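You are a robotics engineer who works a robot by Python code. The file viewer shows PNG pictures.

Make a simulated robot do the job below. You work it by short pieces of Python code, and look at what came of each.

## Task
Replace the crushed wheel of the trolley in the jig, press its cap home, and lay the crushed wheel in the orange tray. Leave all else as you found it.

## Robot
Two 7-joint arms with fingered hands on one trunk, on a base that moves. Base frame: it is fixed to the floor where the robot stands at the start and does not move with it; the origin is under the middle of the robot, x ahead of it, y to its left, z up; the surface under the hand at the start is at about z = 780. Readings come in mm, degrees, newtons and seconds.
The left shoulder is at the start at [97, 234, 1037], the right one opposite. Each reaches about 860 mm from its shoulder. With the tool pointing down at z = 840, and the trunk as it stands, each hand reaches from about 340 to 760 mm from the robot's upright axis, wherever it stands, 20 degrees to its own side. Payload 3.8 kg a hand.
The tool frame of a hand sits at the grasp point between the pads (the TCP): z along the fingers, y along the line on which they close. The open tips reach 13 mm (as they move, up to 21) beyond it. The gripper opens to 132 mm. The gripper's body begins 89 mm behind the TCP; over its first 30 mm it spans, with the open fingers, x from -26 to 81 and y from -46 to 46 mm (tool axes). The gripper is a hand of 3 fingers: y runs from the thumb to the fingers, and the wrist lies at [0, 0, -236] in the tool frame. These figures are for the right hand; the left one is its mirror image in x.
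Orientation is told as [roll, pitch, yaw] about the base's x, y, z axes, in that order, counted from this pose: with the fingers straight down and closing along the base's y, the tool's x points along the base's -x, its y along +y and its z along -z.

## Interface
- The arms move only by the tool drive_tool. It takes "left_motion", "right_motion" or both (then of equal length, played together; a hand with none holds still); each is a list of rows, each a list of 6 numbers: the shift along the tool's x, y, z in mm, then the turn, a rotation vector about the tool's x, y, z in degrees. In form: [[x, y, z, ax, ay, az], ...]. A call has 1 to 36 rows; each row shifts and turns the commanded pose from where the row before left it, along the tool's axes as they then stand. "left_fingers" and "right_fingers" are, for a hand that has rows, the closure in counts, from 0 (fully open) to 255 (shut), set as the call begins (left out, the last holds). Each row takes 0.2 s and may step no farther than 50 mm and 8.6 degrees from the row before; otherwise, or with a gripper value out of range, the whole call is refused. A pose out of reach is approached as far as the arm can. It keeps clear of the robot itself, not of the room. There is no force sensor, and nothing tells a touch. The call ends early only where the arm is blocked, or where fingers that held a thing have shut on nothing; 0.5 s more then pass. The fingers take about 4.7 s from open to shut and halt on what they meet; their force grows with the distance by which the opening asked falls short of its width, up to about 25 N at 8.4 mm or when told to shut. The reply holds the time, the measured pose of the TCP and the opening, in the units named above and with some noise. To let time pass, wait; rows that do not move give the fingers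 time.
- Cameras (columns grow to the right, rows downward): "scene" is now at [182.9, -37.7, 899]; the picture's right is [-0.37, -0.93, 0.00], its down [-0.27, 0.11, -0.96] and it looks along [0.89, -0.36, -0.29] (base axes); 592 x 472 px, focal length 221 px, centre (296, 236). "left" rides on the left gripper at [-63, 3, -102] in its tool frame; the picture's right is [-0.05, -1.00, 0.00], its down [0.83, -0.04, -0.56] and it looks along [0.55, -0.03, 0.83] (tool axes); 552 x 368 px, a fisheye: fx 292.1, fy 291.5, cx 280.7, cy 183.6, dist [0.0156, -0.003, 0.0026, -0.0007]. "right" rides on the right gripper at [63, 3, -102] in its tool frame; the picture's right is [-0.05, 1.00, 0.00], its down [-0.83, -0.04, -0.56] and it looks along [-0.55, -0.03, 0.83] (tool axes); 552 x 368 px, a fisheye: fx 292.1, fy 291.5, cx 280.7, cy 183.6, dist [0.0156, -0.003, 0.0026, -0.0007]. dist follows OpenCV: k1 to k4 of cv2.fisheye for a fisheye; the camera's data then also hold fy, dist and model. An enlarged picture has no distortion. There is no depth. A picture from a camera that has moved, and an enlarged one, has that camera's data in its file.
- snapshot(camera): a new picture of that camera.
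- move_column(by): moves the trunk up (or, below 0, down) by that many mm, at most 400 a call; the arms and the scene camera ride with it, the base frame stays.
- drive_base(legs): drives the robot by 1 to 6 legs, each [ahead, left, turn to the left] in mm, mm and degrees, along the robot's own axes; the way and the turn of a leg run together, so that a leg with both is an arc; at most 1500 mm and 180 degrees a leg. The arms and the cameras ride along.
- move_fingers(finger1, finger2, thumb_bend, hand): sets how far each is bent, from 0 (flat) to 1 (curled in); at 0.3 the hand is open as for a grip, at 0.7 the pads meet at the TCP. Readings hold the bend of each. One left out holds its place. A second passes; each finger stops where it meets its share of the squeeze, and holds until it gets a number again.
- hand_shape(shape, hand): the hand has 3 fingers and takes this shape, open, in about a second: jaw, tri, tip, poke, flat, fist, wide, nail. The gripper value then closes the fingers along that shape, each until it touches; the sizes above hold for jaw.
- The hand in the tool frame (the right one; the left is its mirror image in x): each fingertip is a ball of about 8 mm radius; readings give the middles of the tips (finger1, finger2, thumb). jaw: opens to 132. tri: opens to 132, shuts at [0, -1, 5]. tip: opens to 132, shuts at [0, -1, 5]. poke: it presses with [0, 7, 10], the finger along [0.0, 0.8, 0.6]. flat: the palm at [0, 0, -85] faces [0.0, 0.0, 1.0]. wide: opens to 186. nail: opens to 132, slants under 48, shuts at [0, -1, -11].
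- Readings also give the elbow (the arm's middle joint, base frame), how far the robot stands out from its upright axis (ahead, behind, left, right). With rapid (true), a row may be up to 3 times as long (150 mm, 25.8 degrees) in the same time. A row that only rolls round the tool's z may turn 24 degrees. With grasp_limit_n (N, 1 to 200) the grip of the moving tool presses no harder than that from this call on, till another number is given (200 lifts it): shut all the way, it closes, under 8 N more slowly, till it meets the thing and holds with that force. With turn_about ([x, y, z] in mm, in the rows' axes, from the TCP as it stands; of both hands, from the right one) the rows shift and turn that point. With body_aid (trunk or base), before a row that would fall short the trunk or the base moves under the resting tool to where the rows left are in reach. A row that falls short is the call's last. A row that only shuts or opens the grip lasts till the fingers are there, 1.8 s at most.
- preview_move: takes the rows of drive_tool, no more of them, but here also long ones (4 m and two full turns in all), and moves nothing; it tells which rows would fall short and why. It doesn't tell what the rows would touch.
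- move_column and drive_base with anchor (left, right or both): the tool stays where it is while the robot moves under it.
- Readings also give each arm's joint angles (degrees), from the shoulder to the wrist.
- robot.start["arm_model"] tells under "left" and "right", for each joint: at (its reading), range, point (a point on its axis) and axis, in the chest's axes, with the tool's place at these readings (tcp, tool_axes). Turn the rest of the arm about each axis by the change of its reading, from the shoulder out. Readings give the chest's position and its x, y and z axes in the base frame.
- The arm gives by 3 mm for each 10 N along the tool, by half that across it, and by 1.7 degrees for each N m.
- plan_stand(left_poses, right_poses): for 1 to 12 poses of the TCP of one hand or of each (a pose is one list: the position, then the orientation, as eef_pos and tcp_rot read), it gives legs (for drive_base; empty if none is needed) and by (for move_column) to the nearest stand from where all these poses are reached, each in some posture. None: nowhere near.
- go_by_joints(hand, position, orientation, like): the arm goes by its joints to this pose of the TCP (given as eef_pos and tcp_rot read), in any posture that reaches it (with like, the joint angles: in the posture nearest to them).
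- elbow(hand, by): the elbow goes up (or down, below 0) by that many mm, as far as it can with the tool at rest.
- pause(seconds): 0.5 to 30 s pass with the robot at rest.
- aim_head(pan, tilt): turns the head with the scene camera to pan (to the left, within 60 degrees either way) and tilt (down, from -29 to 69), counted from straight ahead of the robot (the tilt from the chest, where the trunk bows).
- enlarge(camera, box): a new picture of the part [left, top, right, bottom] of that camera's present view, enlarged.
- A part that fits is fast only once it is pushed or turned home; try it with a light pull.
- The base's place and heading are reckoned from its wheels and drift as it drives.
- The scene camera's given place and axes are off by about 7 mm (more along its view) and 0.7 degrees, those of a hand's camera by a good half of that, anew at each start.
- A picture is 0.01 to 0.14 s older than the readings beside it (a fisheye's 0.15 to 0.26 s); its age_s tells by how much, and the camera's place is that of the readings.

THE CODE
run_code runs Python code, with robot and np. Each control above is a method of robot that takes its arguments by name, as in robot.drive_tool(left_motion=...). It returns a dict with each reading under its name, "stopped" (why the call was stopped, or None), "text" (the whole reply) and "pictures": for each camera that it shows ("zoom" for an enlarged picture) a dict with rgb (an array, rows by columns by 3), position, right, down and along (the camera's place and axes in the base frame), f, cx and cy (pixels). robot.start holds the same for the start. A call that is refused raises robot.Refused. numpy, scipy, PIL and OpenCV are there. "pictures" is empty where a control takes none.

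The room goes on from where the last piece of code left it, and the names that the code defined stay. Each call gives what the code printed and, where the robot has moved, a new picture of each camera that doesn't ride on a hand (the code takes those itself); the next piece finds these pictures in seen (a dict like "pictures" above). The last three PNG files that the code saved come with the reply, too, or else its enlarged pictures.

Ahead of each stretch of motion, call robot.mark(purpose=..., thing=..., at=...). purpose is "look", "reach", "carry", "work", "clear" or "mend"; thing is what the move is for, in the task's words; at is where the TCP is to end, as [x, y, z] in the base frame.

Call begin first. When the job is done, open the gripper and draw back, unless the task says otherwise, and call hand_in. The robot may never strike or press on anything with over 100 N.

Request:
begin()

```text
The code runs in /workdir/runs/start0.
t: 0.0
left_eef_pos: [434.8, 54.7, 980.4]
left_tcp_rot: [0.0, -0.1, 0.0]
left_grip_width: 131.9
left_shape: jaw
left_bend: [0.3, 0.3, 0.3]
left_fingertips: [[-11.6, 74.7, 5.0], [11.9, 74.2, 5.7], [-0.1, -74.6, 3.5]]
left_joint angles: [122.4, 48.7, -51.6, 105.4, -74.1, 112.4, -1.1]
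left_elbow: [403.1, 326.9, 1096.2]
right_eef_pos: [352.0, -264.3, 1062.5]
right_tcp_rot: [0.0, 0.0, -0.2]
right_grip_width: 131.8
right_shape: jaw
right_bend: [0.3, 0.3, 0.3]
right_fingertips: [[11.9, 73.9, 4.9], [-11.9, 73.9, 5.5], [-0.3, -75.3, 4.1]]
right_joint angles: [12.5, 127.2, 56.7, 111.8, 134.9, -103.3, -35.3]
right_elbow: [170.6, -483.7, 1209.5]
trunk travel left (down, up): [-330.0, 151.0]
robot x, y, heading: [-1.1, 2.0, 0.2]
stands out: [523.0, 282.0, 393.0, 560.0]
chest position: [50.1, -0.1, 1030.0]
chest axes: [[0.861, 0.0, -0.5087], [0.0, 1.0, 0.0], [0.5087, 0.0, 0.861]]
head pan, tilt: [-21.9, 17.0]
at 0 s; pictures: scene
```

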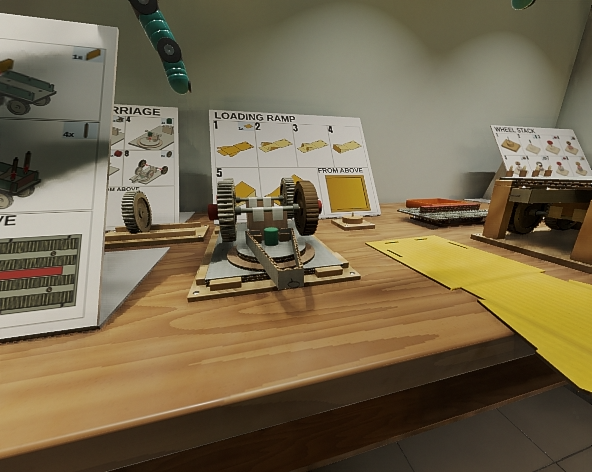

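```python
from PIL import Image
import json
print(robot.start.keys())
print(robot.start['pictures'].keys())
p=robot.start['pictures']['scene']
print({k:v for k,v in p.items() if k!='rgb'})
print(robot.start['arm_model'])
def save(p,name,scale=1):
    im=Image.fromarray(np.asarray(p['rgb']).astype(np.uint8))
    if scale!=1: im=im.resize((int(im.width*scale),int(im.height*scale)),Image.LANCZOS)
    im.save(name)
r=robot.enlarge(camera='scene',box=[180,150,380,310]); z1=r['pictures']['zoom']; save(z1,'a.png'); print({k:v for k,v in z1.items() if k!='rgb'}, z1['rgb'].shape)
l=robot.snapshot(camera='left')['pictures']['left']; save(l,'b.png',2)
rr=robot.snapshot(camera='right')['pictures']['right']; save(rr,'c.png',2)
print({k:v for k,v in l.items() if k!='rgb'})
print({k:v for k,v in rr.items() if k!='rgb'})
```

```text
dict_keys(['stopped', 'text', 't', 'left_eef_pos', 'left_tcp_rot', 'left_grip_width', 'left_shape', 'left_bend', 'left_fingertips', 'left_joint angles', 'left_elbow', 'right_eef_pos', 'right_tcp_rot', 'right_grip_width', 'right_shape', 'right_bend', 'right_fingertips', 'right_joint angles', 'right_elbow', 'trunk travel left (down, up)', 'robot x, y, heading', 'stands out', 'chest position', 'chest axes', 'head pan, tilt', 'pictures', 'arm_model'])
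dict_keys(['scene', 'right', 'left'])
{'position': array([182.9, -37.7, 899. ]), 'right': array([-0.3735, -0.9276,  0.    ]), 'down': array([-0.2717,  0.1094, -0.9562]), 'along': array([ 0.887 , -0.3571, -0.2929]), 'f': 221.4, 'cx': 296.0, 'cy': 236.0, 'age_s': 0.024}
{'left': {'at': [122.38, 48.69, -51.64, 105.43, -74.13, 112.39, -1.09], 'range': [[-66.0, 170.0], [-23.0, 147.0], [-147.0, 147.0], [2.0, 144.0], [-164.0, 164.0], [-115.0, 115.0], [-172.0, 172.0]], 'point': [[20.0, 173.9, 0.0], [37.2, 233.7, 29.9], [106.9, 268.9, 87.1], [269.8, 325.7, 235.5], [273.4, 241.3, 288.5], [237.3, 54.2, 356.7], [265.3, 54.2, 309.4]], 'axis': [[0.0, -0.9553, -0.2955], [-0.5355, -0.2496, 0.8068], [-0.72, -0.3643, -0.5906], [0.6938, -0.3612, -0.6231], [0.1784, 0.9244, -0.3372], [0.8609, 0.0193, 0.5085], [-0.5086, 0.0001, 0.861]], 'slides': [False, False, False, False, False, False, False], 'tcp': [357.5, 54.2, 153.2], 'tool_axes': [[-0.861, -0.0003, -0.5086], [-0.0002, 1.0, -0.0002], [0.5086, -0.0001, -0.861]]}, 'right': {'at': [12.48, 127.24, 56.74, 111.82, 134.88, -103.29, -35.25], 'range': [[-66.0, 170.0], [-23.0, 147.0], [-147.0, 147.0], [2.0, 144.0], [-164.0, 164.0], [-115.0, 115.0], [-172.0, 172.0]], 'point': [[20.0, -173.9, 0.0], [24.4, -242.8, 0.5], [17.2, -320.0, 58.2], [11.3, -484.4, 215.6], [48.3, -424.8, 286.5], [122.6, -264.1, 384.6], [150.6, -264.1, 337.2]], 'axis': [[0.0, -0.9553, 0.2955], [-0.9764, -0.0639, -0.2065], [-0.0741, -0.7985, 0.5975], [-0.9278, 0.2749, 0.2523], [0.3671, 0.794, 0.4845], [0.7023, -0.5782, 0.4154], [0.5093, 0.0002, -0.8606]], 'slides': [False, False, False, False, False, False, False], 'tcp': [242.9, -264.0, 181.2], 'tool_axes': [[-0.8606, 0.0012, -0.5093], [0.0009, 1.0, 0.0008], [0.5093, 0.0002, -0.8606]]}}
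{'position': array([182.9, -37.7, 899. ]), 'right': array([-0.3735, -0.9276,  0.    ]), 'down': array([-0.2717,  0.1094, -0.9562]), 'along': array([ 0.887 , -0.3571, -0.2929]), 'f': 653.1, 'cx': 343.2, 'cy': 253.7, 'age_s': 0.024} (472, 592, 3)
{'position': array([ 499.5,   58. , 1082.6]), 'right': array([ 5.290e-02, -9.986e-01, -5.000e-04]), 'down': array([-0.8313, -0.0444,  0.5541]), 'along': array([-0.5533, -0.0289, -0.8325]), 'f': 292.1, 'cx': 280.7, 'cy': 183.6, 'fy': 291.5, 'dist': array([ 0.0156, -0.003 ,  0.0026, -0.0007]), 'model': 'fisheye', 'age_s': 0.236}
{'position': array([ 287.8, -261.7, 1163.2]), 'right': array([5.330e-02, 9.986e-01, 9.000e-04]), 'down': array([ 0.8292, -0.0449,  0.5572]), 'along': array([ 0.5564, -0.029 , -0.8304]), 'f': 292.1, 'cx': 280.7, 'cy': 183.6, 'fy': 291.5, 'dist': array([ 0.0156, -0.003 ,  0.0026, -0.0007]), 'model': 'fisheye', 'age_s': 0.199}
at 0 s; pictures: a.png, b.png, c.png
```

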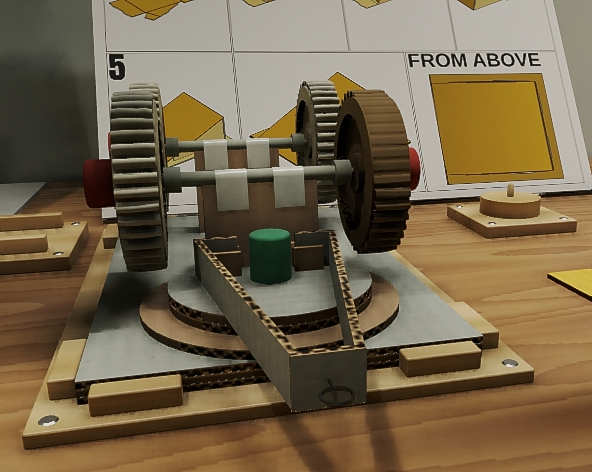

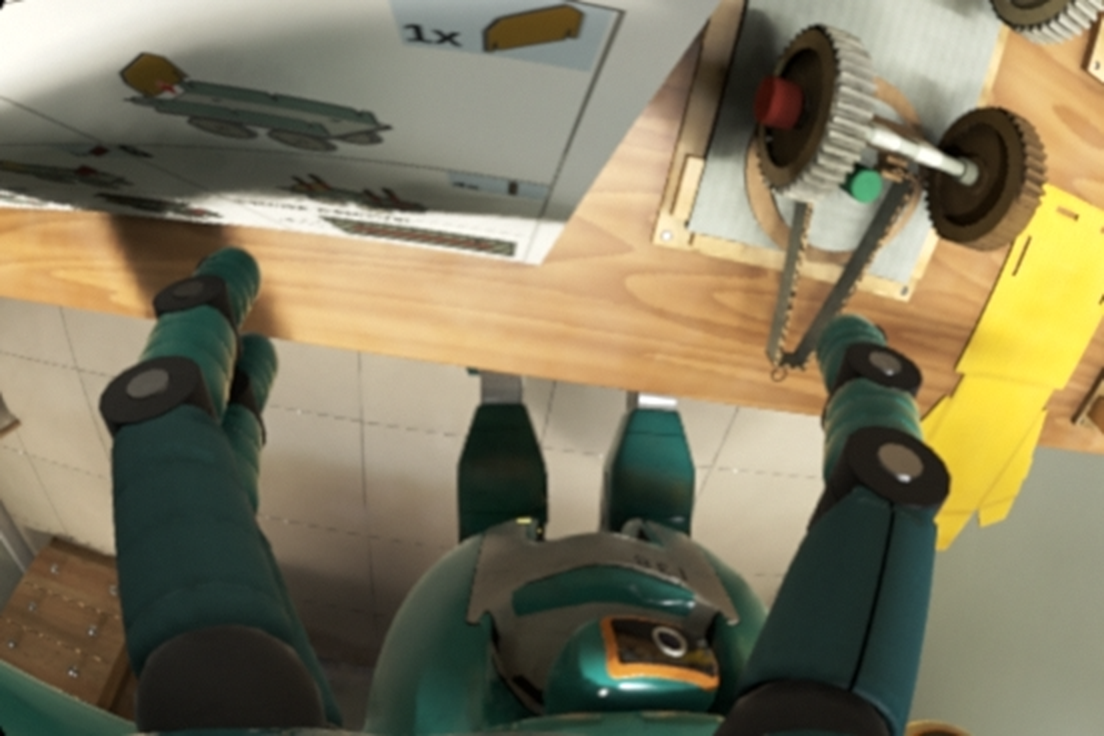

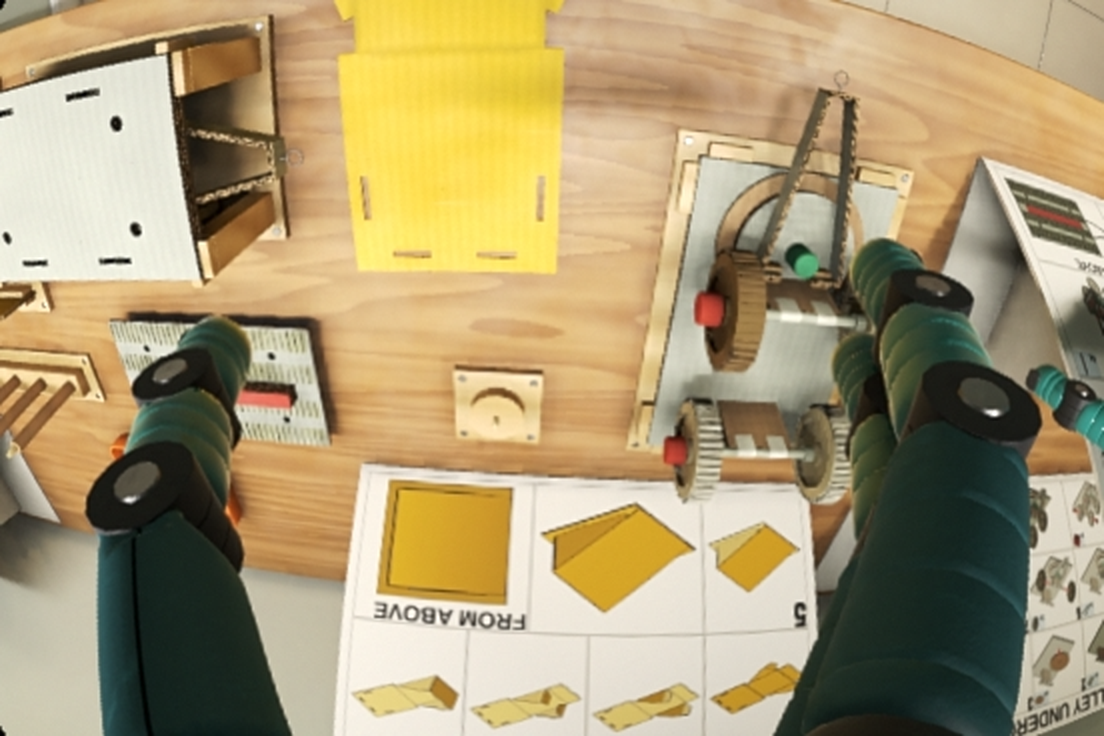

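```python
def enl(cam,box,name,scale=1.6):
    p=robot.enlarge(camera=cam,box=box)['pictures']['zoom']; save(p,name,scale); return p
z2=enl('scene',[95,165,215,261],'a.png')
z3=enl('scene',[380,160,520,260],'b.png')
z4=enl('scene',[95,100,195,200],'c.png')
```

```text
at 0 s; pictures: a.png, b.png, c.png
```

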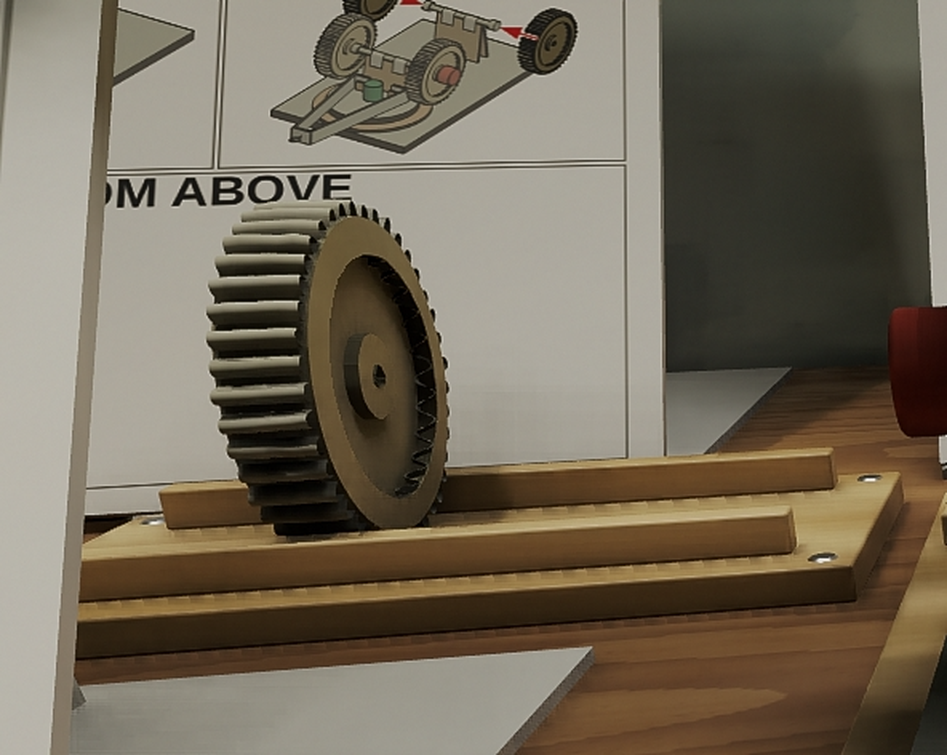

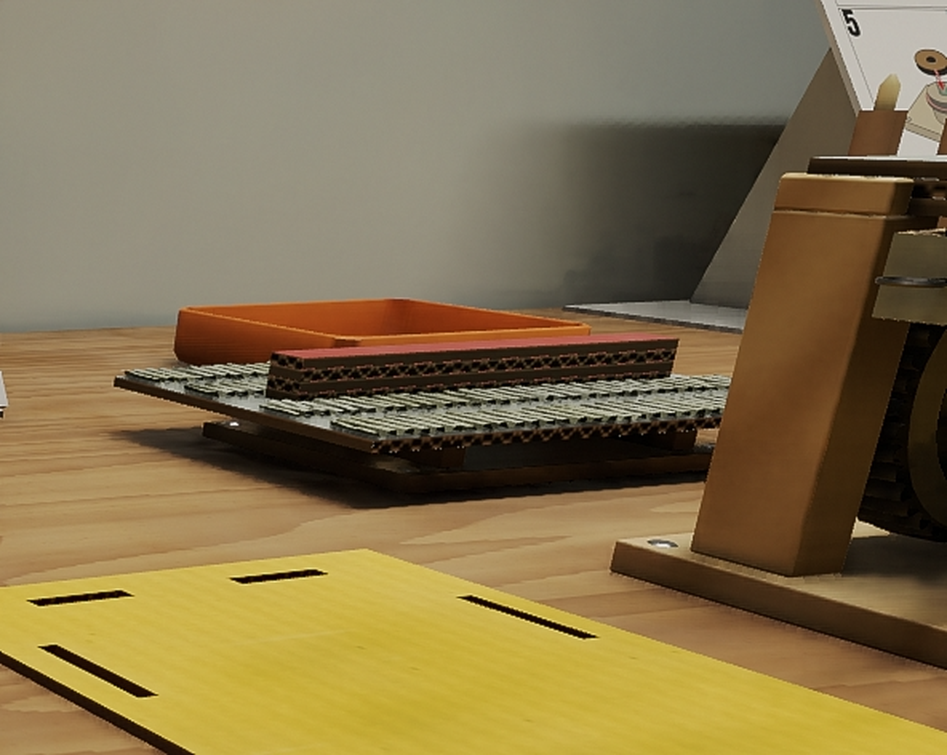

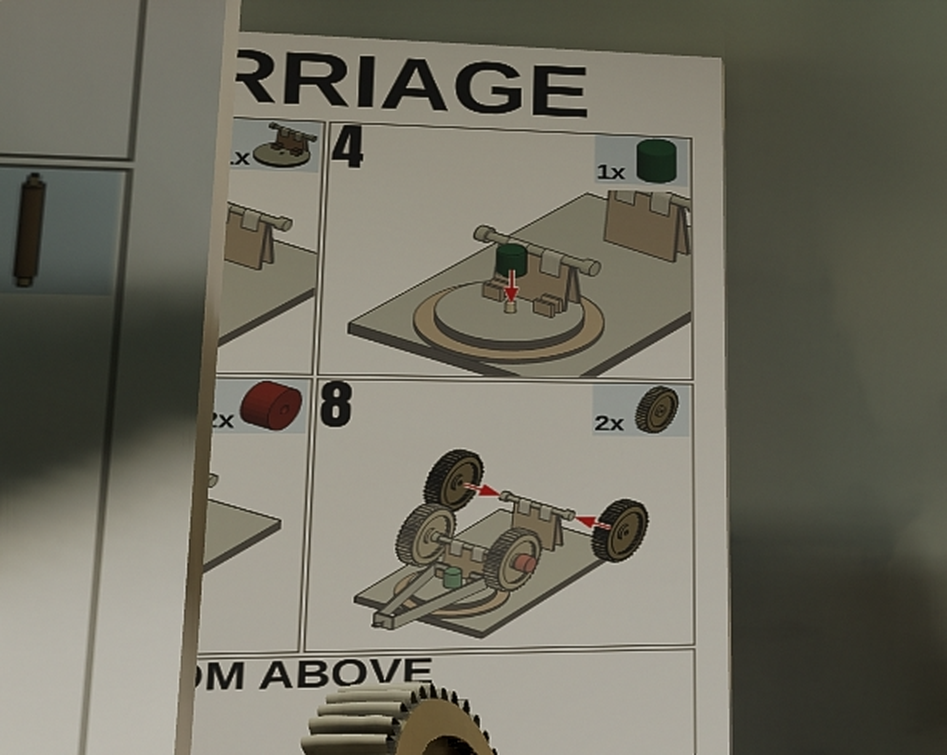

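```python
z5=enl('scene',[245,165,345,245],'a.png',2)
z6=enl('right',[320,95,440,215],'b.png',2)
z7=enl('left',[400,20,552,140],'c.png',2)
for z in (z5,z6,z7): print({k:v for k,v in z.items() if k!='rgb'}, z['rgb'].shape)
```

```text
{'position': array([182.9, -37.7, 899. ]), 'right': array([-0.3735, -0.9276,  0.    ]), 'down': array([-0.2717,  0.1094, -0.9562]), 'along': array([ 0.887 , -0.3571, -0.2929]), 'f': 1306.2, 'cx': 301.9, 'cy': 418.9, 'age_s': 0.024} (472, 592, 3)
{'position': array([ 287.8, -261.7, 1163.2]), 'right': array([5.330e-02, 9.986e-01, 9.000e-04]), 'down': array([ 0.8292, -0.0449,  0.5572]), 'along': array([ 0.5564, -0.029 , -0.8304]), 'f': 1129.4, 'cx': -153.6, 'cy': 404.7, 'age_s': 0.199} (552, 552, 3)
{'position': array([ 499.5,   58. , 1082.6]), 'right': array([ 5.290e-02, -9.986e-01, -5.000e-04]), 'down': array([-0.8313, -0.0444,  0.5541]), 'along': array([-0.5533, -0.0289, -0.8325]), 'f': 493.0, 'cx': -214.5, 'cy': 546.5, 'age_s': 0.236} (552, 552, 3)
at 0 s; pictures: a.png, b.png, c.png
```

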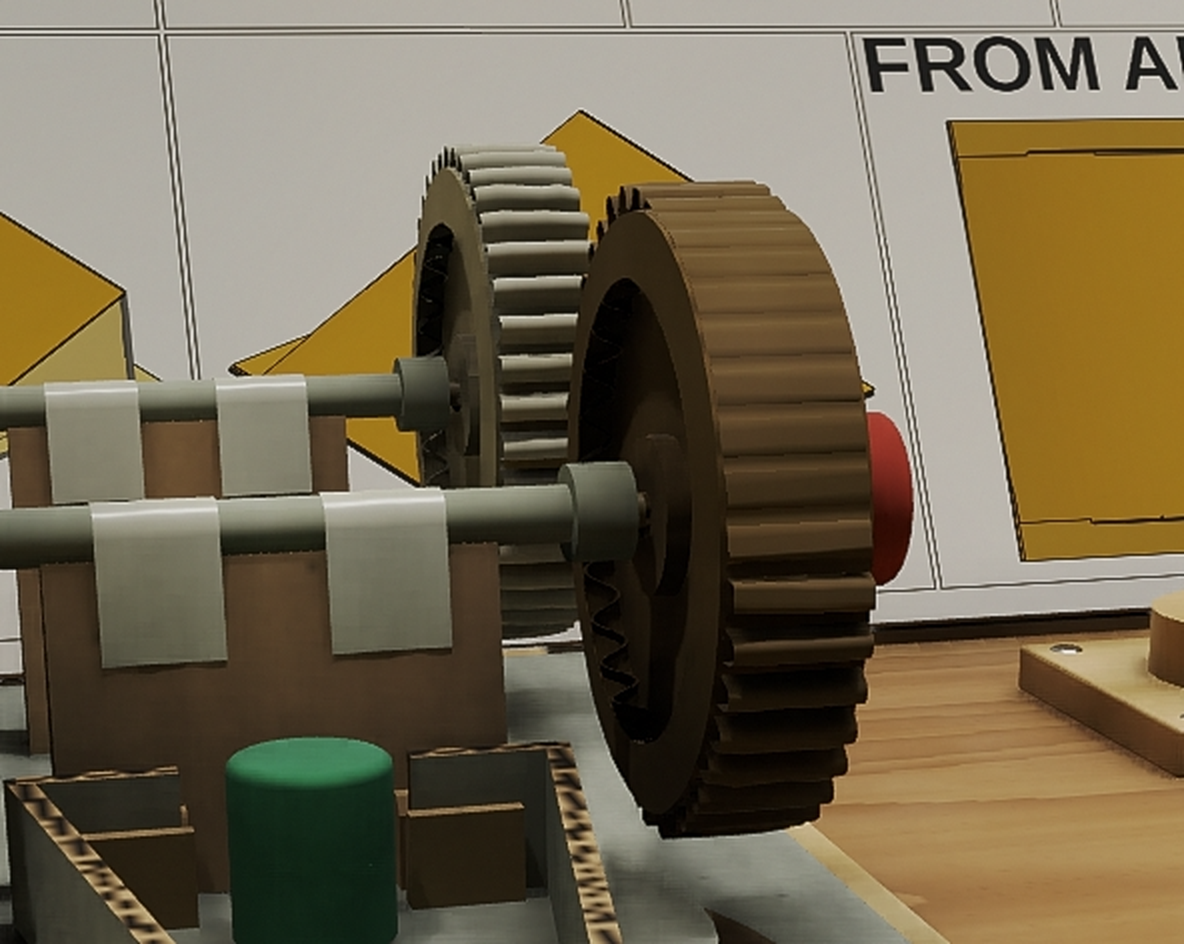

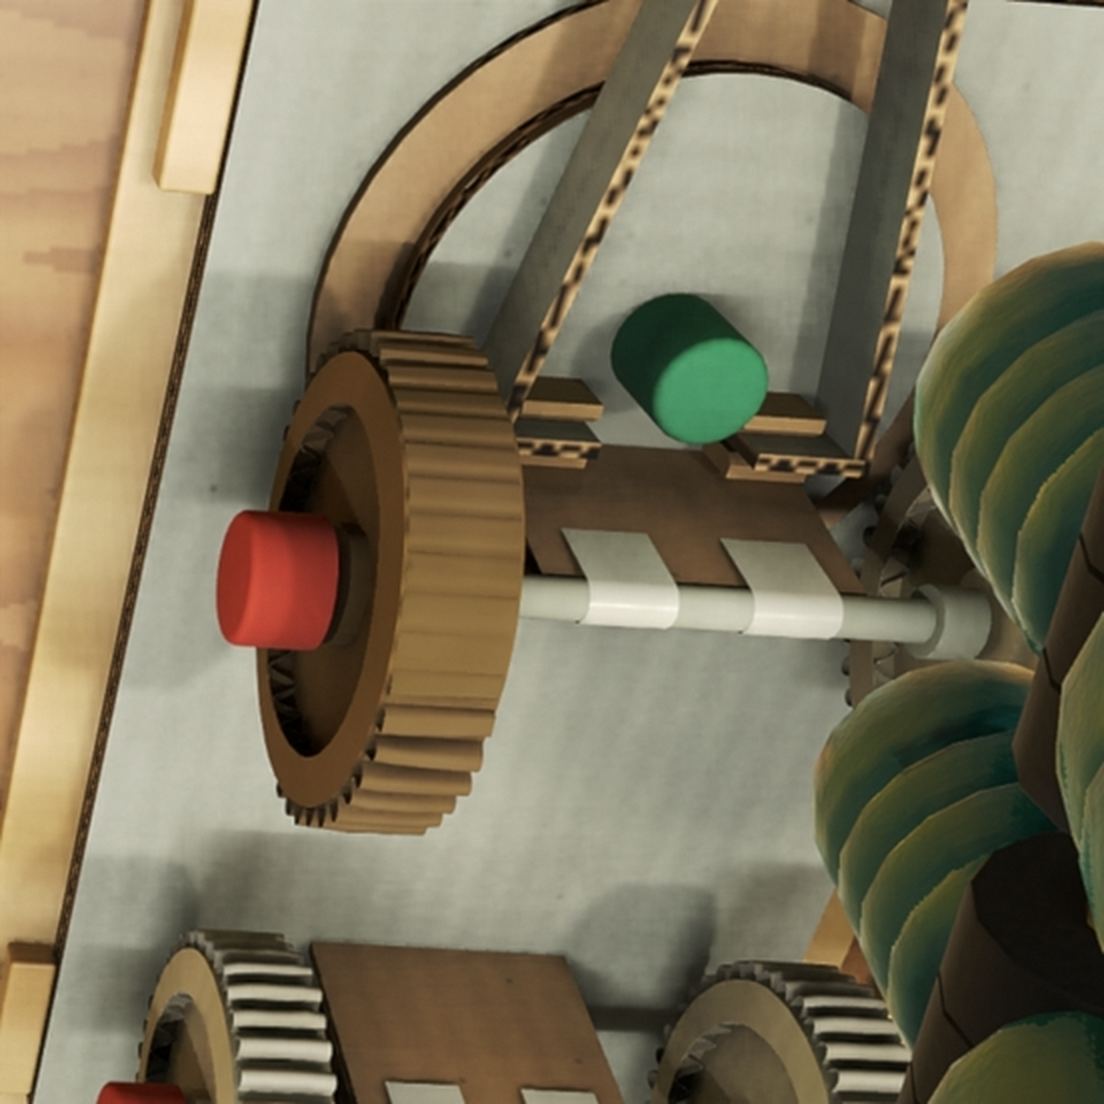

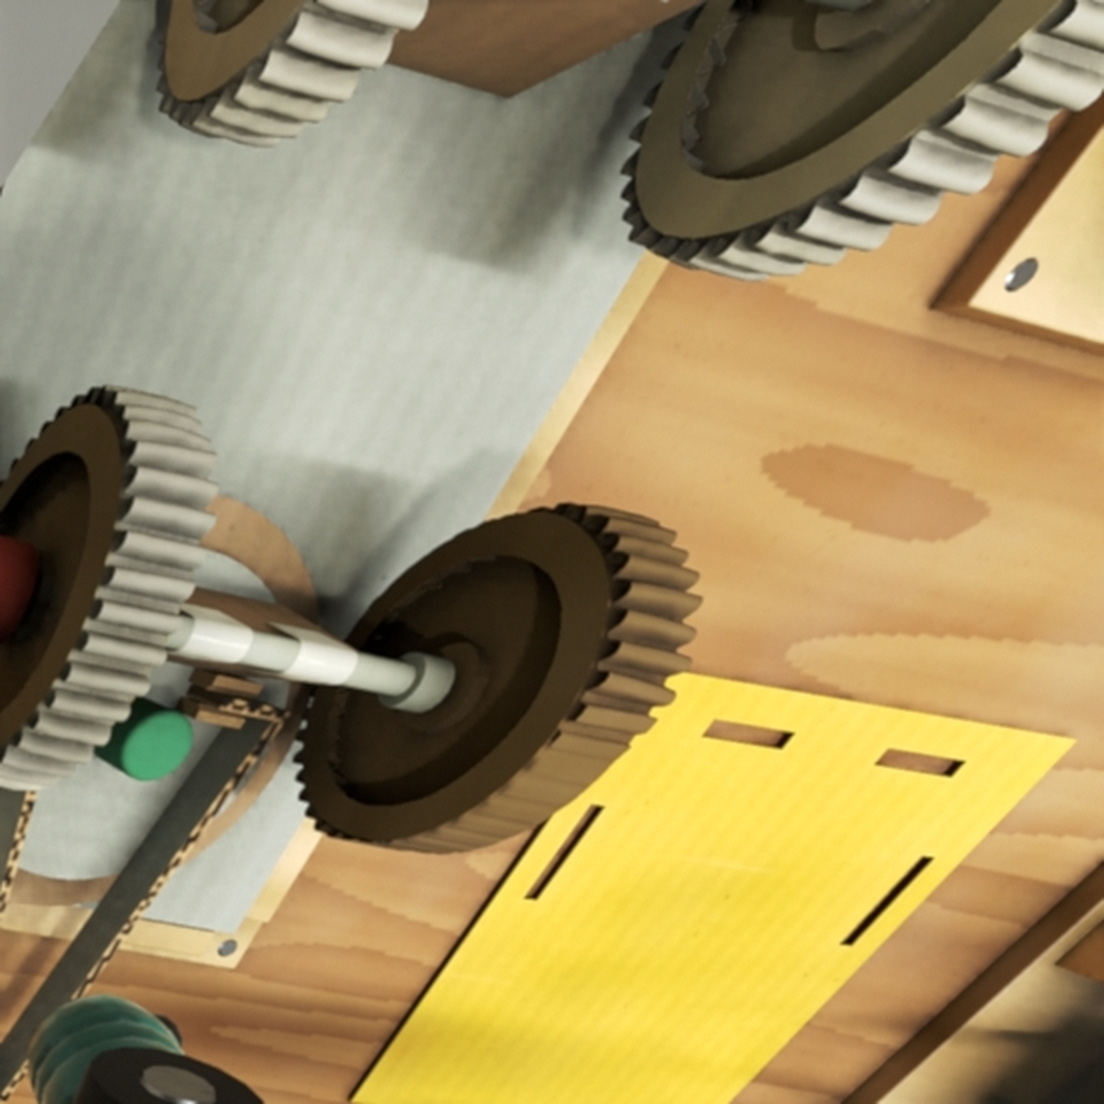

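```python
import cv2
from scipy.spatial.transform import Rotation as Rot
from scipy.optimize import least_squares
def camR(p): return np.array([p['right'],p['down'],p['along']],float)
def ray(p,u,v):
    if p.get('model')=='fisheye':
        K=np.array([[p['f'],0,p['cx']],[0,p['fy'],p['cy']],[0,0,1]])
        x,y=cv2.fisheye.undistortPoints(np.array([[[u,v]]],float),K,np.array(p['dist'],float))[0,0]
    else:
        x=(u-p['cx'])/p['f']; y=(v-p['cy'])/p.get('fy',p['f'])
    d=camR(p).T@np.array([x,y,1.]); return np.array(p['position'],float),d/np.linalg.norm(d)
def proj(p,X):
    X=np.atleast_2d(np.array(X,float)); c=(X-p['position'])@camR(p).T
    if p.get('model')=='fisheye':
        r=np.hypot(c[:,0],c[:,1]); th=np.arctan2(r,c[:,2]); k=p['dist']
        td=th*(1+k[0]*th**2+k[1]*th**4+k[2]*th**6+k[3]*th**8)
        s=td/np.maximum(r,1e-9)
        return np.c_[p['cx']+p['f']*c[:,0]*s,p['cy']+p['fy']*c[:,1]*s]
    return np.c_[p['cx']+p['f']*c[:,0]/c[:,2],p['cy']+p.get('fy',p['f'])*c[:,1]/c[:,2]]
def tri(obs):
    A=np.zeros((3,3));b=np.zeros(3);rs=[]
    for p,u,v in obs:
        o,d=ray(p,u,v);M=np.eye(3)-np.outer(d,d);A+=M;b+=M@o;rs.append((o,M))
    X=np.linalg.solve(A,b)
    return X.round(1),[round(float(np.linalg.norm(M@(X-o))),1) for o,M in rs]
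def onz(p,u,v,z):
    o,d=ray(p,u,v);return (o+d*(z-o[2])/d[2]).round(1)
np.set_printoptions(suppress=True,precision=2,linewidth=150)
print('green top',tri([(z5,309/2,760/2),(z6,709/2,390/2),(z7,156/2,745/2)]))
print('green top hands',tri([(z6,709/2,390/2),(z7,156/2,745/2)]))
print('collar R',tri([(z5,598/2,511/2),(z7,418/2,683/2)]))
z8=enl('right',[215,170,285,235],'a.png',1.6)
z9=enl('scene',[320,195,390,245],'b.png',1.6)
z10=enl('right',[300,30,470,260],'c.png',2)
```

```text
green top (array([ 442.1, -103.6,  822.4]), [5.9, 2.2, 7.3])
green top hands (array([ 443.1, -100.9,  816.5]), [3.4, 3.4])
collar R (array([ 461.4, -144.5,  843.3]), [5.6, 5.6])
at 0 s; pictures: a.png, b.png, c.png
```

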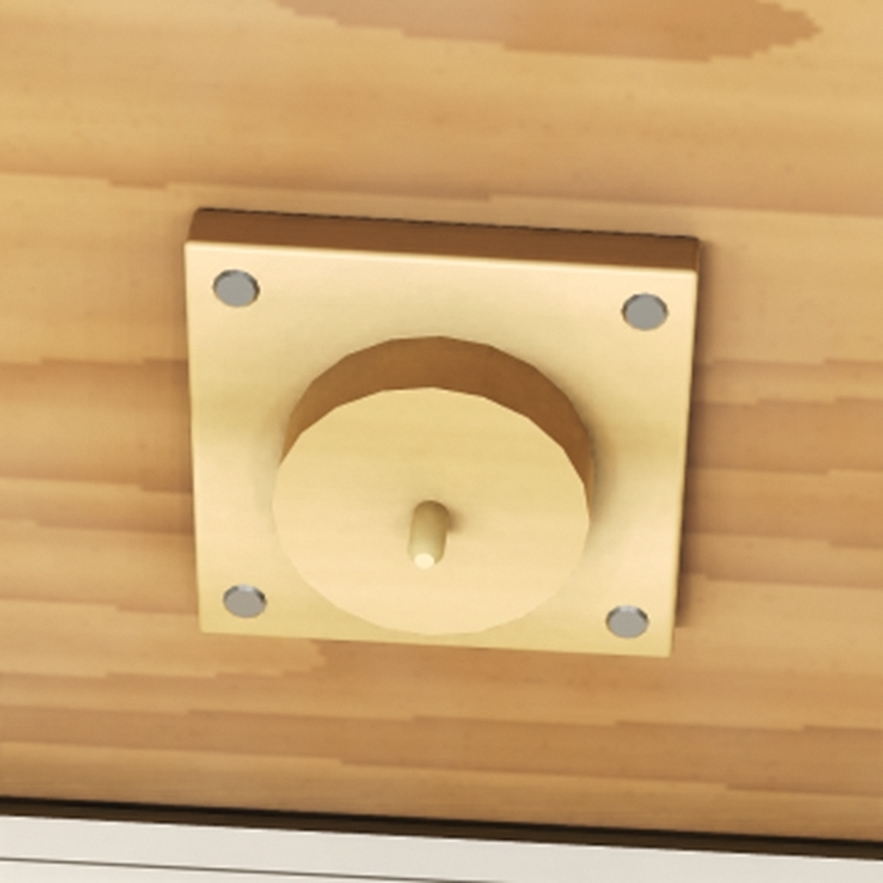

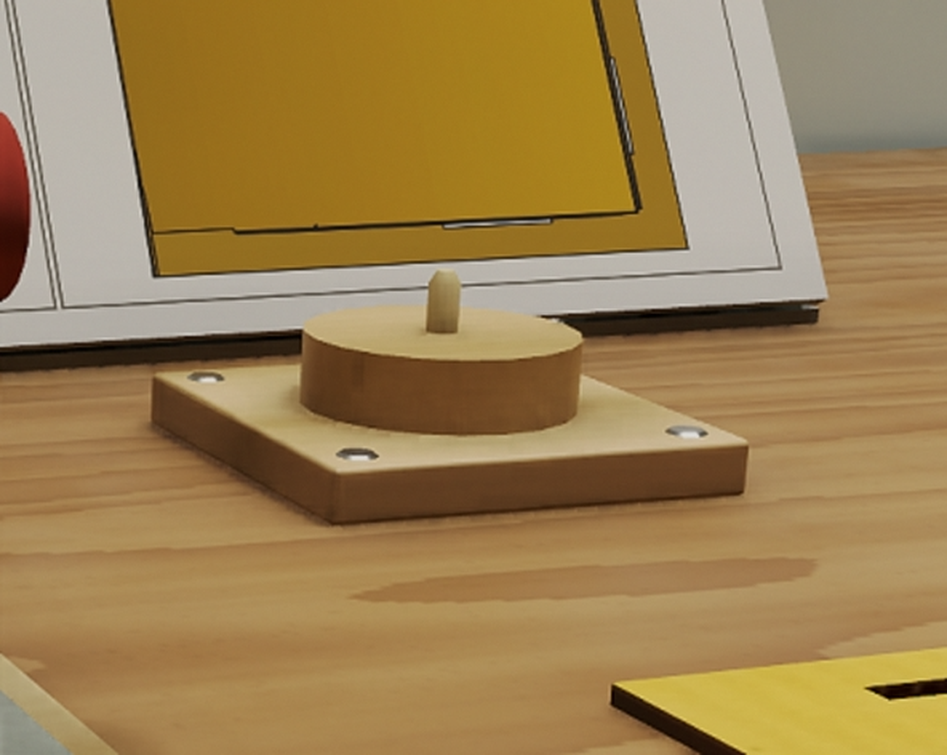

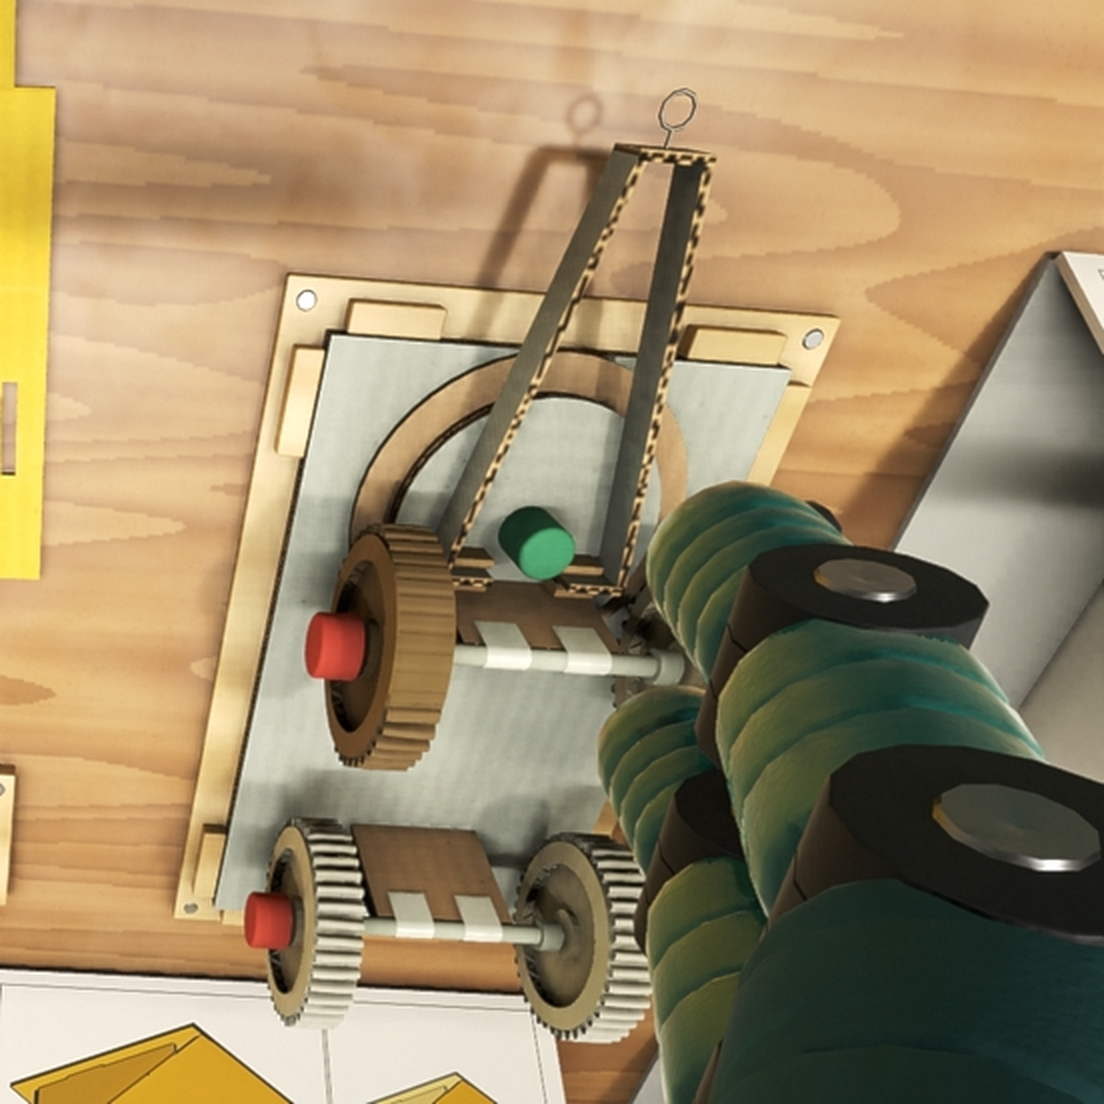

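```python
print('peg tip',tri([(z8,425/1.6,561/1.6),(z9,444/1.6,271/1.6)]))
print('screw',tri([(z8,645/1.6,311/1.6),(z9,357/1.6,454/1.6)]))
print('screw',tri([(z8,236/1.6,288/1.6),(z9,686/1.6,431/1.6)]))
print('screw',tri([(z8,628/1.6,621/1.6),(z9,205/1.6,377/1.6)]))
print('jig screw NR',tri([(z10,306/2,299/2),(z1,509,363),(z7,227/2,947/2)]))
print('jig screw NL',tri([(z10,813/2,339/2),(z1,49,420),(l,667/2,236/2)]))
for n,(u,v) in dict(NR=(306,299),NL=(813,339),FR=(190,908)).items(): print(n,onz(z10,u/2,v/2,788))
for n,(u,v,z) in dict(j2a=(272,16,788),j2b=(287,237,788),ring=(294,157,850),post1=(172,50,885),post2=(200,245,885),deck1=(308,330,805),deck2=(330,445,805),deck3=(110,320,805),poster1=(362,464,780),tray1=(113,445,800),tray2=(238,522,800),pl=(982,158,780)).items(): print(n,onz(rr,u/2,v/2,z))
z11=enl('right',[0,0,170,170],'a.png',1.6)
z12=enl('right',[30,140,180,290],'b.png',1.6)
z13=enl('scene',[450,160,592,290],'c.png',1.6)
```

```text
peg tip (array([ 579.2, -329.7,  807.8]), [1.0, 1.0])
screw (array([ 553.5, -297.6,  786.6]), [0.8, 0.8])
screw (array([ 546.8, -354.1,  786.3]), [0.6, 0.6])
screw (array([ 610. , -305. ,  786.1]), [1.4, 1.4])
jig screw NR (array([ 368.5, -178.1,  781. ]), [3.5, 5.9, 7.8])
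jig screw NL (array([390.5, -12.8, 783.3]), [1.4, 6.6, 7.1])
NR [ 367.2 -183.1  788. ]
NL [388.4 -17.3 788. ]
FR [ 623.4 -215.5  788. ]
j2a [ 257.3 -445.9  788. ]
j2b [ 414.3 -468.1  788. ]
ring [ 345.  -417.2  850. ]
post1 [ 267.6 -460.1  885. ]
post2 [ 378.8 -473.4  885. ]
deck1 [ 483.8 -462.8  805. ]
deck2 [ 598.  -478.2  805. ]
deck3 [ 457.8 -660.4  805. ]
poster1 [ 643.8 -467.6  780. ]
tray1 [ 604.4 -751.2  800. ]
tray2 [ 712.1 -630.6  800. ]
pl [367.9  58.7 780. ]
at 0 s; pictures: a.png, b.png, c.png
```

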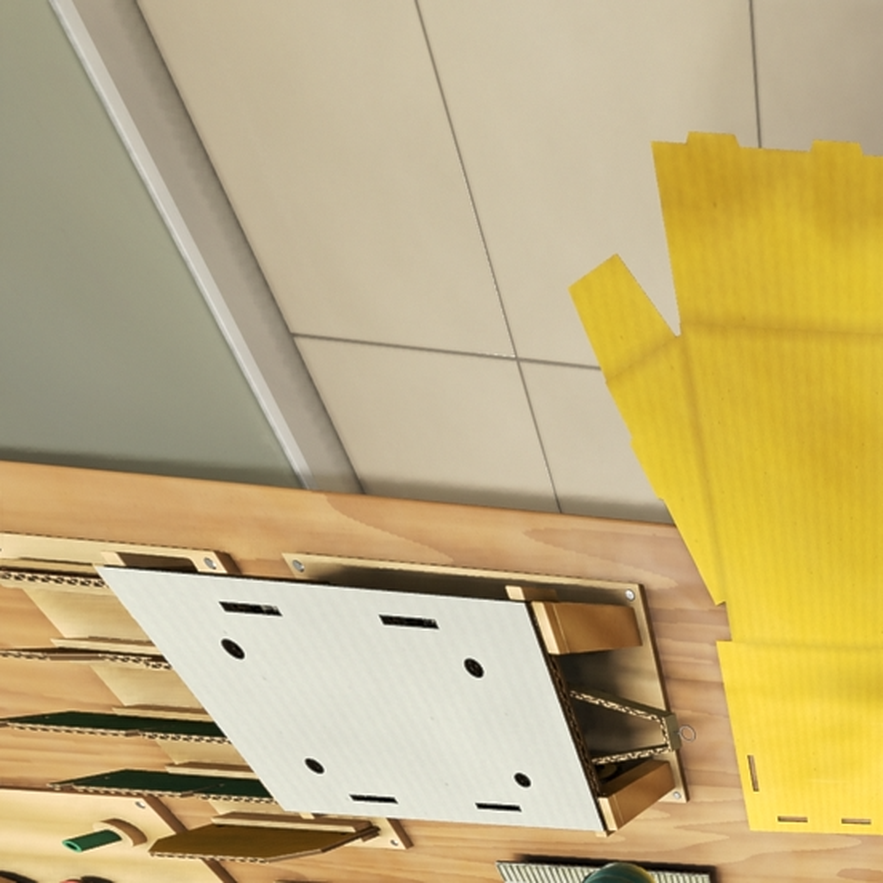

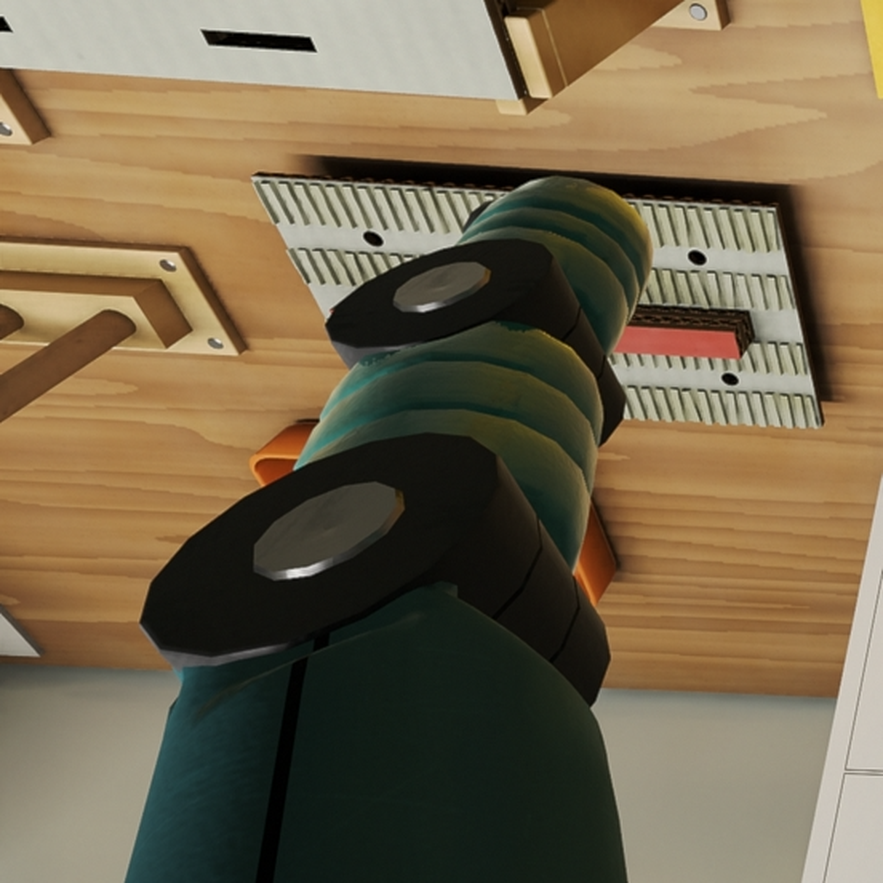

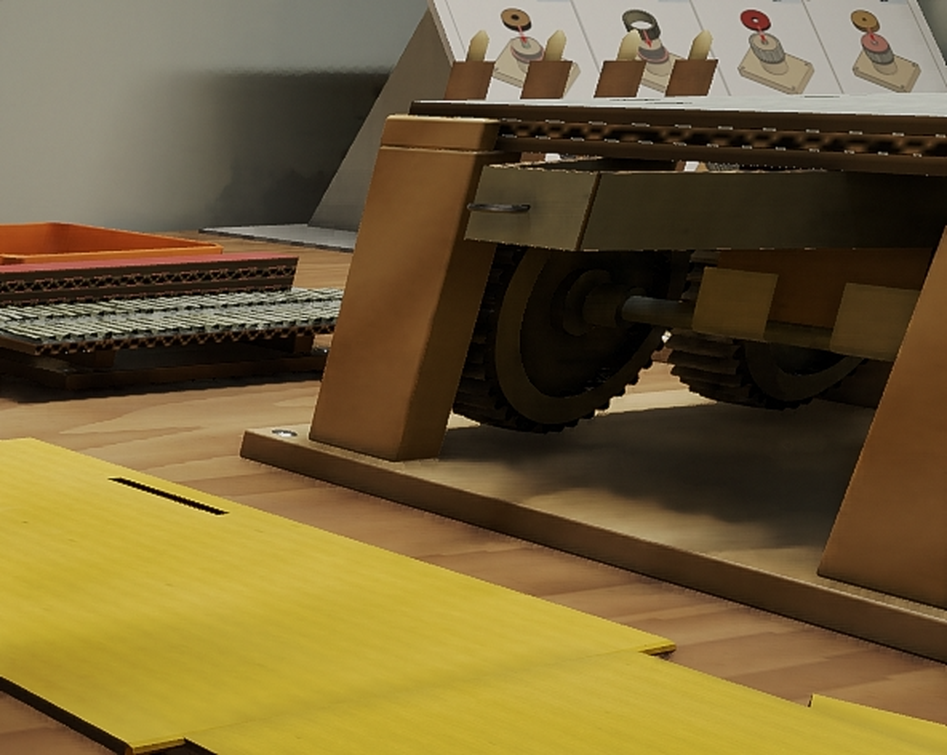

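```python
AM=robot.start['arm_model']; S=robot.start
R0=np.diag([-1.,1,-1])
def rpy2R(a): return Rot.from_euler('xyz',a,degrees=True).as_matrix()@R0
def R2rpy(R): return Rot.from_matrix(R@R0.T).as_euler('xyz',degrees=True)
def fk(h,q,st=None):
    st=st or S
    m=AM[h]; C=np.array(st['chest axes']).T; c=np.array(st['chest position'])
    R=np.eye(3);t=np.zeros(3);pts=[]
    for i in range(7):
        p=np.array(m['point'][i]);a=np.array(m['axis'][i]);a=a/np.linalg.norm(a)
        pts.append(C@(R@p+t)+c)
        Ri=Rot.from_rotvec(a*np.radians(q[i]-m['at'][i])).as_matrix()
        t=R@(p-Ri@p)+t;R=R@Ri
    return C@(R@np.array(m['tcp'])+t)+c, C@R@np.array(m['tool_axes']).T, np.array(pts)
for h in ('left','right'):
    P,R,pts=fk(h,S[h+'_joint angles']);print(P,R2rpy(R));print(pts)
def ik(h,P,R,q0,st=None,w=0.02,lim=True):
    rg=np.array(AM[h]['range'],float)
    if not lim: rg[6]=[-400,400]
    def f(q):
        p,r,_=fk(h,q,st)
        return np.r_[p-P,5*np.degrees(Rot.from_matrix(r@R.T).as_rotvec()),w*(q-q0)]
    s=least_squares(f,np.clip(q0,rg[:,0]+1e-3,rg[:,1]-1e-3),bounds=(rg[:,0],rg[:,1]))
    return s.x,np.linalg.norm(s.fun[:6])
def Rz(a): return Rot.from_euler('z',a,degrees=True).as_matrix()
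def Ry(a): return Rot.from_euler('y',a,degrees=True).as_matrix()
def Rx(a): return Rot.from_euler('x',a,degrees=True).as_matrix()
from scipy.spatial.transform import Slerp
def track(h,q,poses,n=8,lim=False):
    q=np.array(q,float)
    for P,R in poses:
        p0,r0,_=fk(h,q); sl=Slerp([0,1],Rot.from_matrix([r0,R]))
        for s in np.linspace(0,1,n+1)[1:]:
            q,e=ik(h,p0+(np.array(P)-p0)*s,sl(s).as_matrix(),q,lim=lim)
        print(np.array(P),R2rpy(R),'q',q.round(0),'err',round(e,1),'elbow',fk(h,q)[2][3].round(0))
    return q
print('camera down')
Rd=rpy2R([0,-58,82.7]);print(Rd)
track('right',S['right_joint angles'],[([455,-190,846],Rd),([579,-330,812],rpy2R([0,32,82.7])),([455,-170,846],Rd),([665,-685,800],rpy2R([0,35,141]))])
print('camera up')
Ru=rpy2R([0,65,-97.3]);print(Ru)
track('right',S['right_joint angles'],[([455,-190,846],Ru),([579,-330,812],rpy2R([0,-25,-40])),([455,-170,846],Ru),([665,-685,800],rpy2R([0,-30,-39]))])
print('left')
track('left',S['left_joint angles'],[([630,40,830],rpy2R([0,0,82.7])),([630,40,950],rpy2R([0,0,82.7])),([450,-210,950],rpy2R([0,0,82.7])),([450,-210,846],rpy2R([0,0,82.7])),([457,-160,846],rpy2R([0,0,82.7]))])
print('spare hub',[onz(z2,379/1.6,376/1.6,z) for z in (822,826,830)], 'rack screws',onz(z2,822/1.6,557/1.6,786.5),onz(z2,869/1.6,478/1.6,786.5),onz(z2,152/1.6,521/1.6,786.5))
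```

```text
[435.86  54.09 980.43] [-0.04  0.01  0.02]
[[  67.32  173.8  1019.83]
 [  97.34  233.6  1036.83]
 [ 186.44  268.81 1050.65]
 [ 402.16  325.63 1095.65]
 [ 432.24  241.28 1139.54]
 [ 435.9    54.25 1216.78]
 [ 435.94   54.21 1161.82]]
[ 351.4  -264.27 1062.43] [ 0.06 -0.01 -0.06]
[[  67.32 -174.   1019.83]
 [  71.37 -242.9  1018.02]
 [  94.5  -320.14 1071.31]
 [ 169.44 -484.66 1209.72]
 [ 237.41 -425.14 1251.98]
 [ 351.42 -264.56 1298.75]
 [ 351.39 -264.52 1243.7 ]]
camera down
[[-0.07 -0.99  0.11]
 [-0.53  0.13  0.84]
 [-0.85 -0.   -0.53]]
[ 455 -190  846] [  0.  -58.   82.7] q [  38.   79.   -5.  115.  124.  -59. -147.] err 0.0 elbow [ 175. -542.  943.]
[ 579 -330  812] [ 0.  32.  82.7] q [ 104.   60.  -68.   84.   68. -115. -130.] err 0.0 elbow [ 372. -405. 1017.]
[ 455 -170  846] [  0.  -58.   82.7] q [  47.   88.  -21.  118.  132.  -48. -152.] err 0.0 elbow [ 189. -546.  992.]
[ 665 -685  800] [  0.  35. 141.] q [  80.   79.  -43.   48.   67.  -58. -239.] err 0.0 elbow [ 276. -504. 1000.]
camera up
[[ 0.05  0.99  0.12]
 [ 0.42 -0.13  0.9 ]
 [ 0.91  0.   -0.42]]
[ 455 -190  846] [  0.   65.  -97.3] q [-66. 118.  79. 112. 164. -39.  -1.] err 36.1 elbow [ 191. -528. 1102.]
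[ 579 -330  812] [  0. -25. -40.] q [-43. 141.  64. 100.  81. -67.   6.] err 0.0 elbow [ 288. -444. 1136.]
[ 455 -170  846] [  0.   65.  -97.3] q [-66. 120.  79. 113. 164. -36.   0.] err 33.1 elbow [ 201. -523. 1100.]
[ 665 -685  800] [  0. -30. -39.] q [-66. 147.  45.  23. 143. -45. -77.] err 14.4 elbow [ 309. -442. 1050.]
left
[630  40 830] [ 0.   0.  82.7] q [116.  33. -66.  60. -95.  97.  44.] err 0.0 elbow [ 421.  251. 1033.]
[630  40 950] [ 0.   0.  82.7] q [128.  32. -63.  51. -91. 107.  40.] err 0.0 elbow [ 415.  229. 1100.]
[ 450 -210  950] [ 0.   0.  82.7] q [137.   4. -61.  51. -88. 105.  72.] err 0.0 elbow [ 366.   67. 1109.]
[ 450 -210  846] [ 0.   0.  82.7] q [127.   4. -67.  59. -93.  97.  75.] err 0.0 elbow [ 382.   79. 1048.]
[ 457 -160  846] [ 0.   0.  82.7] q [123.  13. -67.  73. -92.  98.  78.] err 0.0 elbow [ 405.  132. 1042.]
spare hub [array([651.9,  71.2, 822. ]), array([627.6,  65.6, 826. ]), array([603.2,  59.9, 830. ])] rack screws [587.5 -19.2 786.5] [659.1 -29.6 786.5] [678.6 128.6 786.5]
at 0 s; pictures: none, as the robot has not moved
```

```python
from PIL import ImageDraw
def snap(cam): return robot.snapshot(camera=cam)['pictures'][cam]
def look(cam,X,half,base=None,minpx=0):
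    b=base or snap(cam); H,W=b['rgb'].shape[:2]
    u,v=proj(b,X)[0]; d=np.linalg.norm(np.array(X)-b['position']); h=max(half/d*b['f'],minpx)
    if not(2<u<W-2 and 2<v<H-2): return None
    box=[int(max(0,u-h)),int(max(0,v-h)),int(min(W,u+h)),int(min(H,v+h))]
    return robot.enlarge(camera=cam,box=box)['pictures']['zoom']
def ortho(p,X,half,n=300):
    g=(np.arange(n)-(n-1)/2)*2*half/n
    P=np.stack([X[0]-g[:,None]+0*g[None,:],X[1]-g[None,:]+0*g[:,None],np.full((n,n),X[2])],-1).reshape(-1,3)
    uv=proj(p,P).reshape(n,n,2).astype(np.float32)-0.5
    return cv2.remap(np.asarray(p['rgb']).astype(np.uint8),uv[...,0],uv[...,1],cv2.INTER_CUBIC)
def sheet(tiles,name,cols=4):
    n=tiles[0][1].shape[0]; rows=(len(tiles)+cols-1)//cols
    im=Image.new('RGB',(cols*n,rows*n));d=ImageDraw.Draw(im)
    for i,(t,a) in enumerate(tiles):
        x,y=i%cols*n,i//cols*n; im.paste(Image.fromarray(a),(x,y)); d.text((x+3,y+3),t,fill=(0,0,255)); d.rectangle([x,y,x+n,y+n],outline=(0,0,0))
    im.save(name)
LM=dict(jNR=[367.5,-182,786],jNL=[389,-16,786],jFR=[624,-215,786],jFL=[645,-49,786],pNL=[553.5,-297.6,786],pNR=[546.8,-354,786],pFL=[610,-305,786],pFR=[603,-361,786],
        kF=list(onz(z12,698/1.6,11/1.6,786)),kN=list(onz(z11,629/1.6,594/1.6,786)),rNR=[587.5,-19.2,786],rFR=[659,-29.6,786],rFL=[678.6,128.6,786],green=[442,-104,823])
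VIEWS={}
def grab(vn,cam,names,half=20):
    b=snap(cam); V=dict(cam=cam,base=b,z={},X={},obs={},half=half); tiles=[]
    for k in names:
        z=look(cam,LM[k],half*1.5,b,minpx=30)
        if z is None: continue
        V['z'][k]=z;V['X'][k]=np.array(LM[k],float);tiles.append((vn+' '+k,ortho(z,LM[k],half)))
    VIEWS[vn]=V; return tiles
sheet(grab('R0','right',['jNR','jNL','jFR','pNL','pNR','pFL','pFR','kF','kN','green']),'a.png')
sheet(grab('L0','left',['jNR','jNL','pNL','kN','green']),'b.png')
grab('S0','scene',['jNR','jNL','pNL','pNR','pFL','kF','rNR','rFR','rFL','green'])
def crop(p,X,halfpx,n=300):
    u,v=proj(p,X)[0]; s=2*halfpx/n
    M=np.array([[s,0,u-0.5-s*(n-1)/2],[0,s,v-0.5-s*(n-1)/2]])
    return cv2.warpAffine(np.asarray(p['rgb']).astype(np.uint8),M,(n,n),flags=cv2.INTER_CUBIC|cv2.WARP_INVERSE_MAP)
V=VIEWS['S0'];sheet([(k,crop(z,V['X'][k],75)) for k,z in V['z'].items()],'c.png')
```

```text
at 0 s; pictures: a.png, b.png, c.png
```

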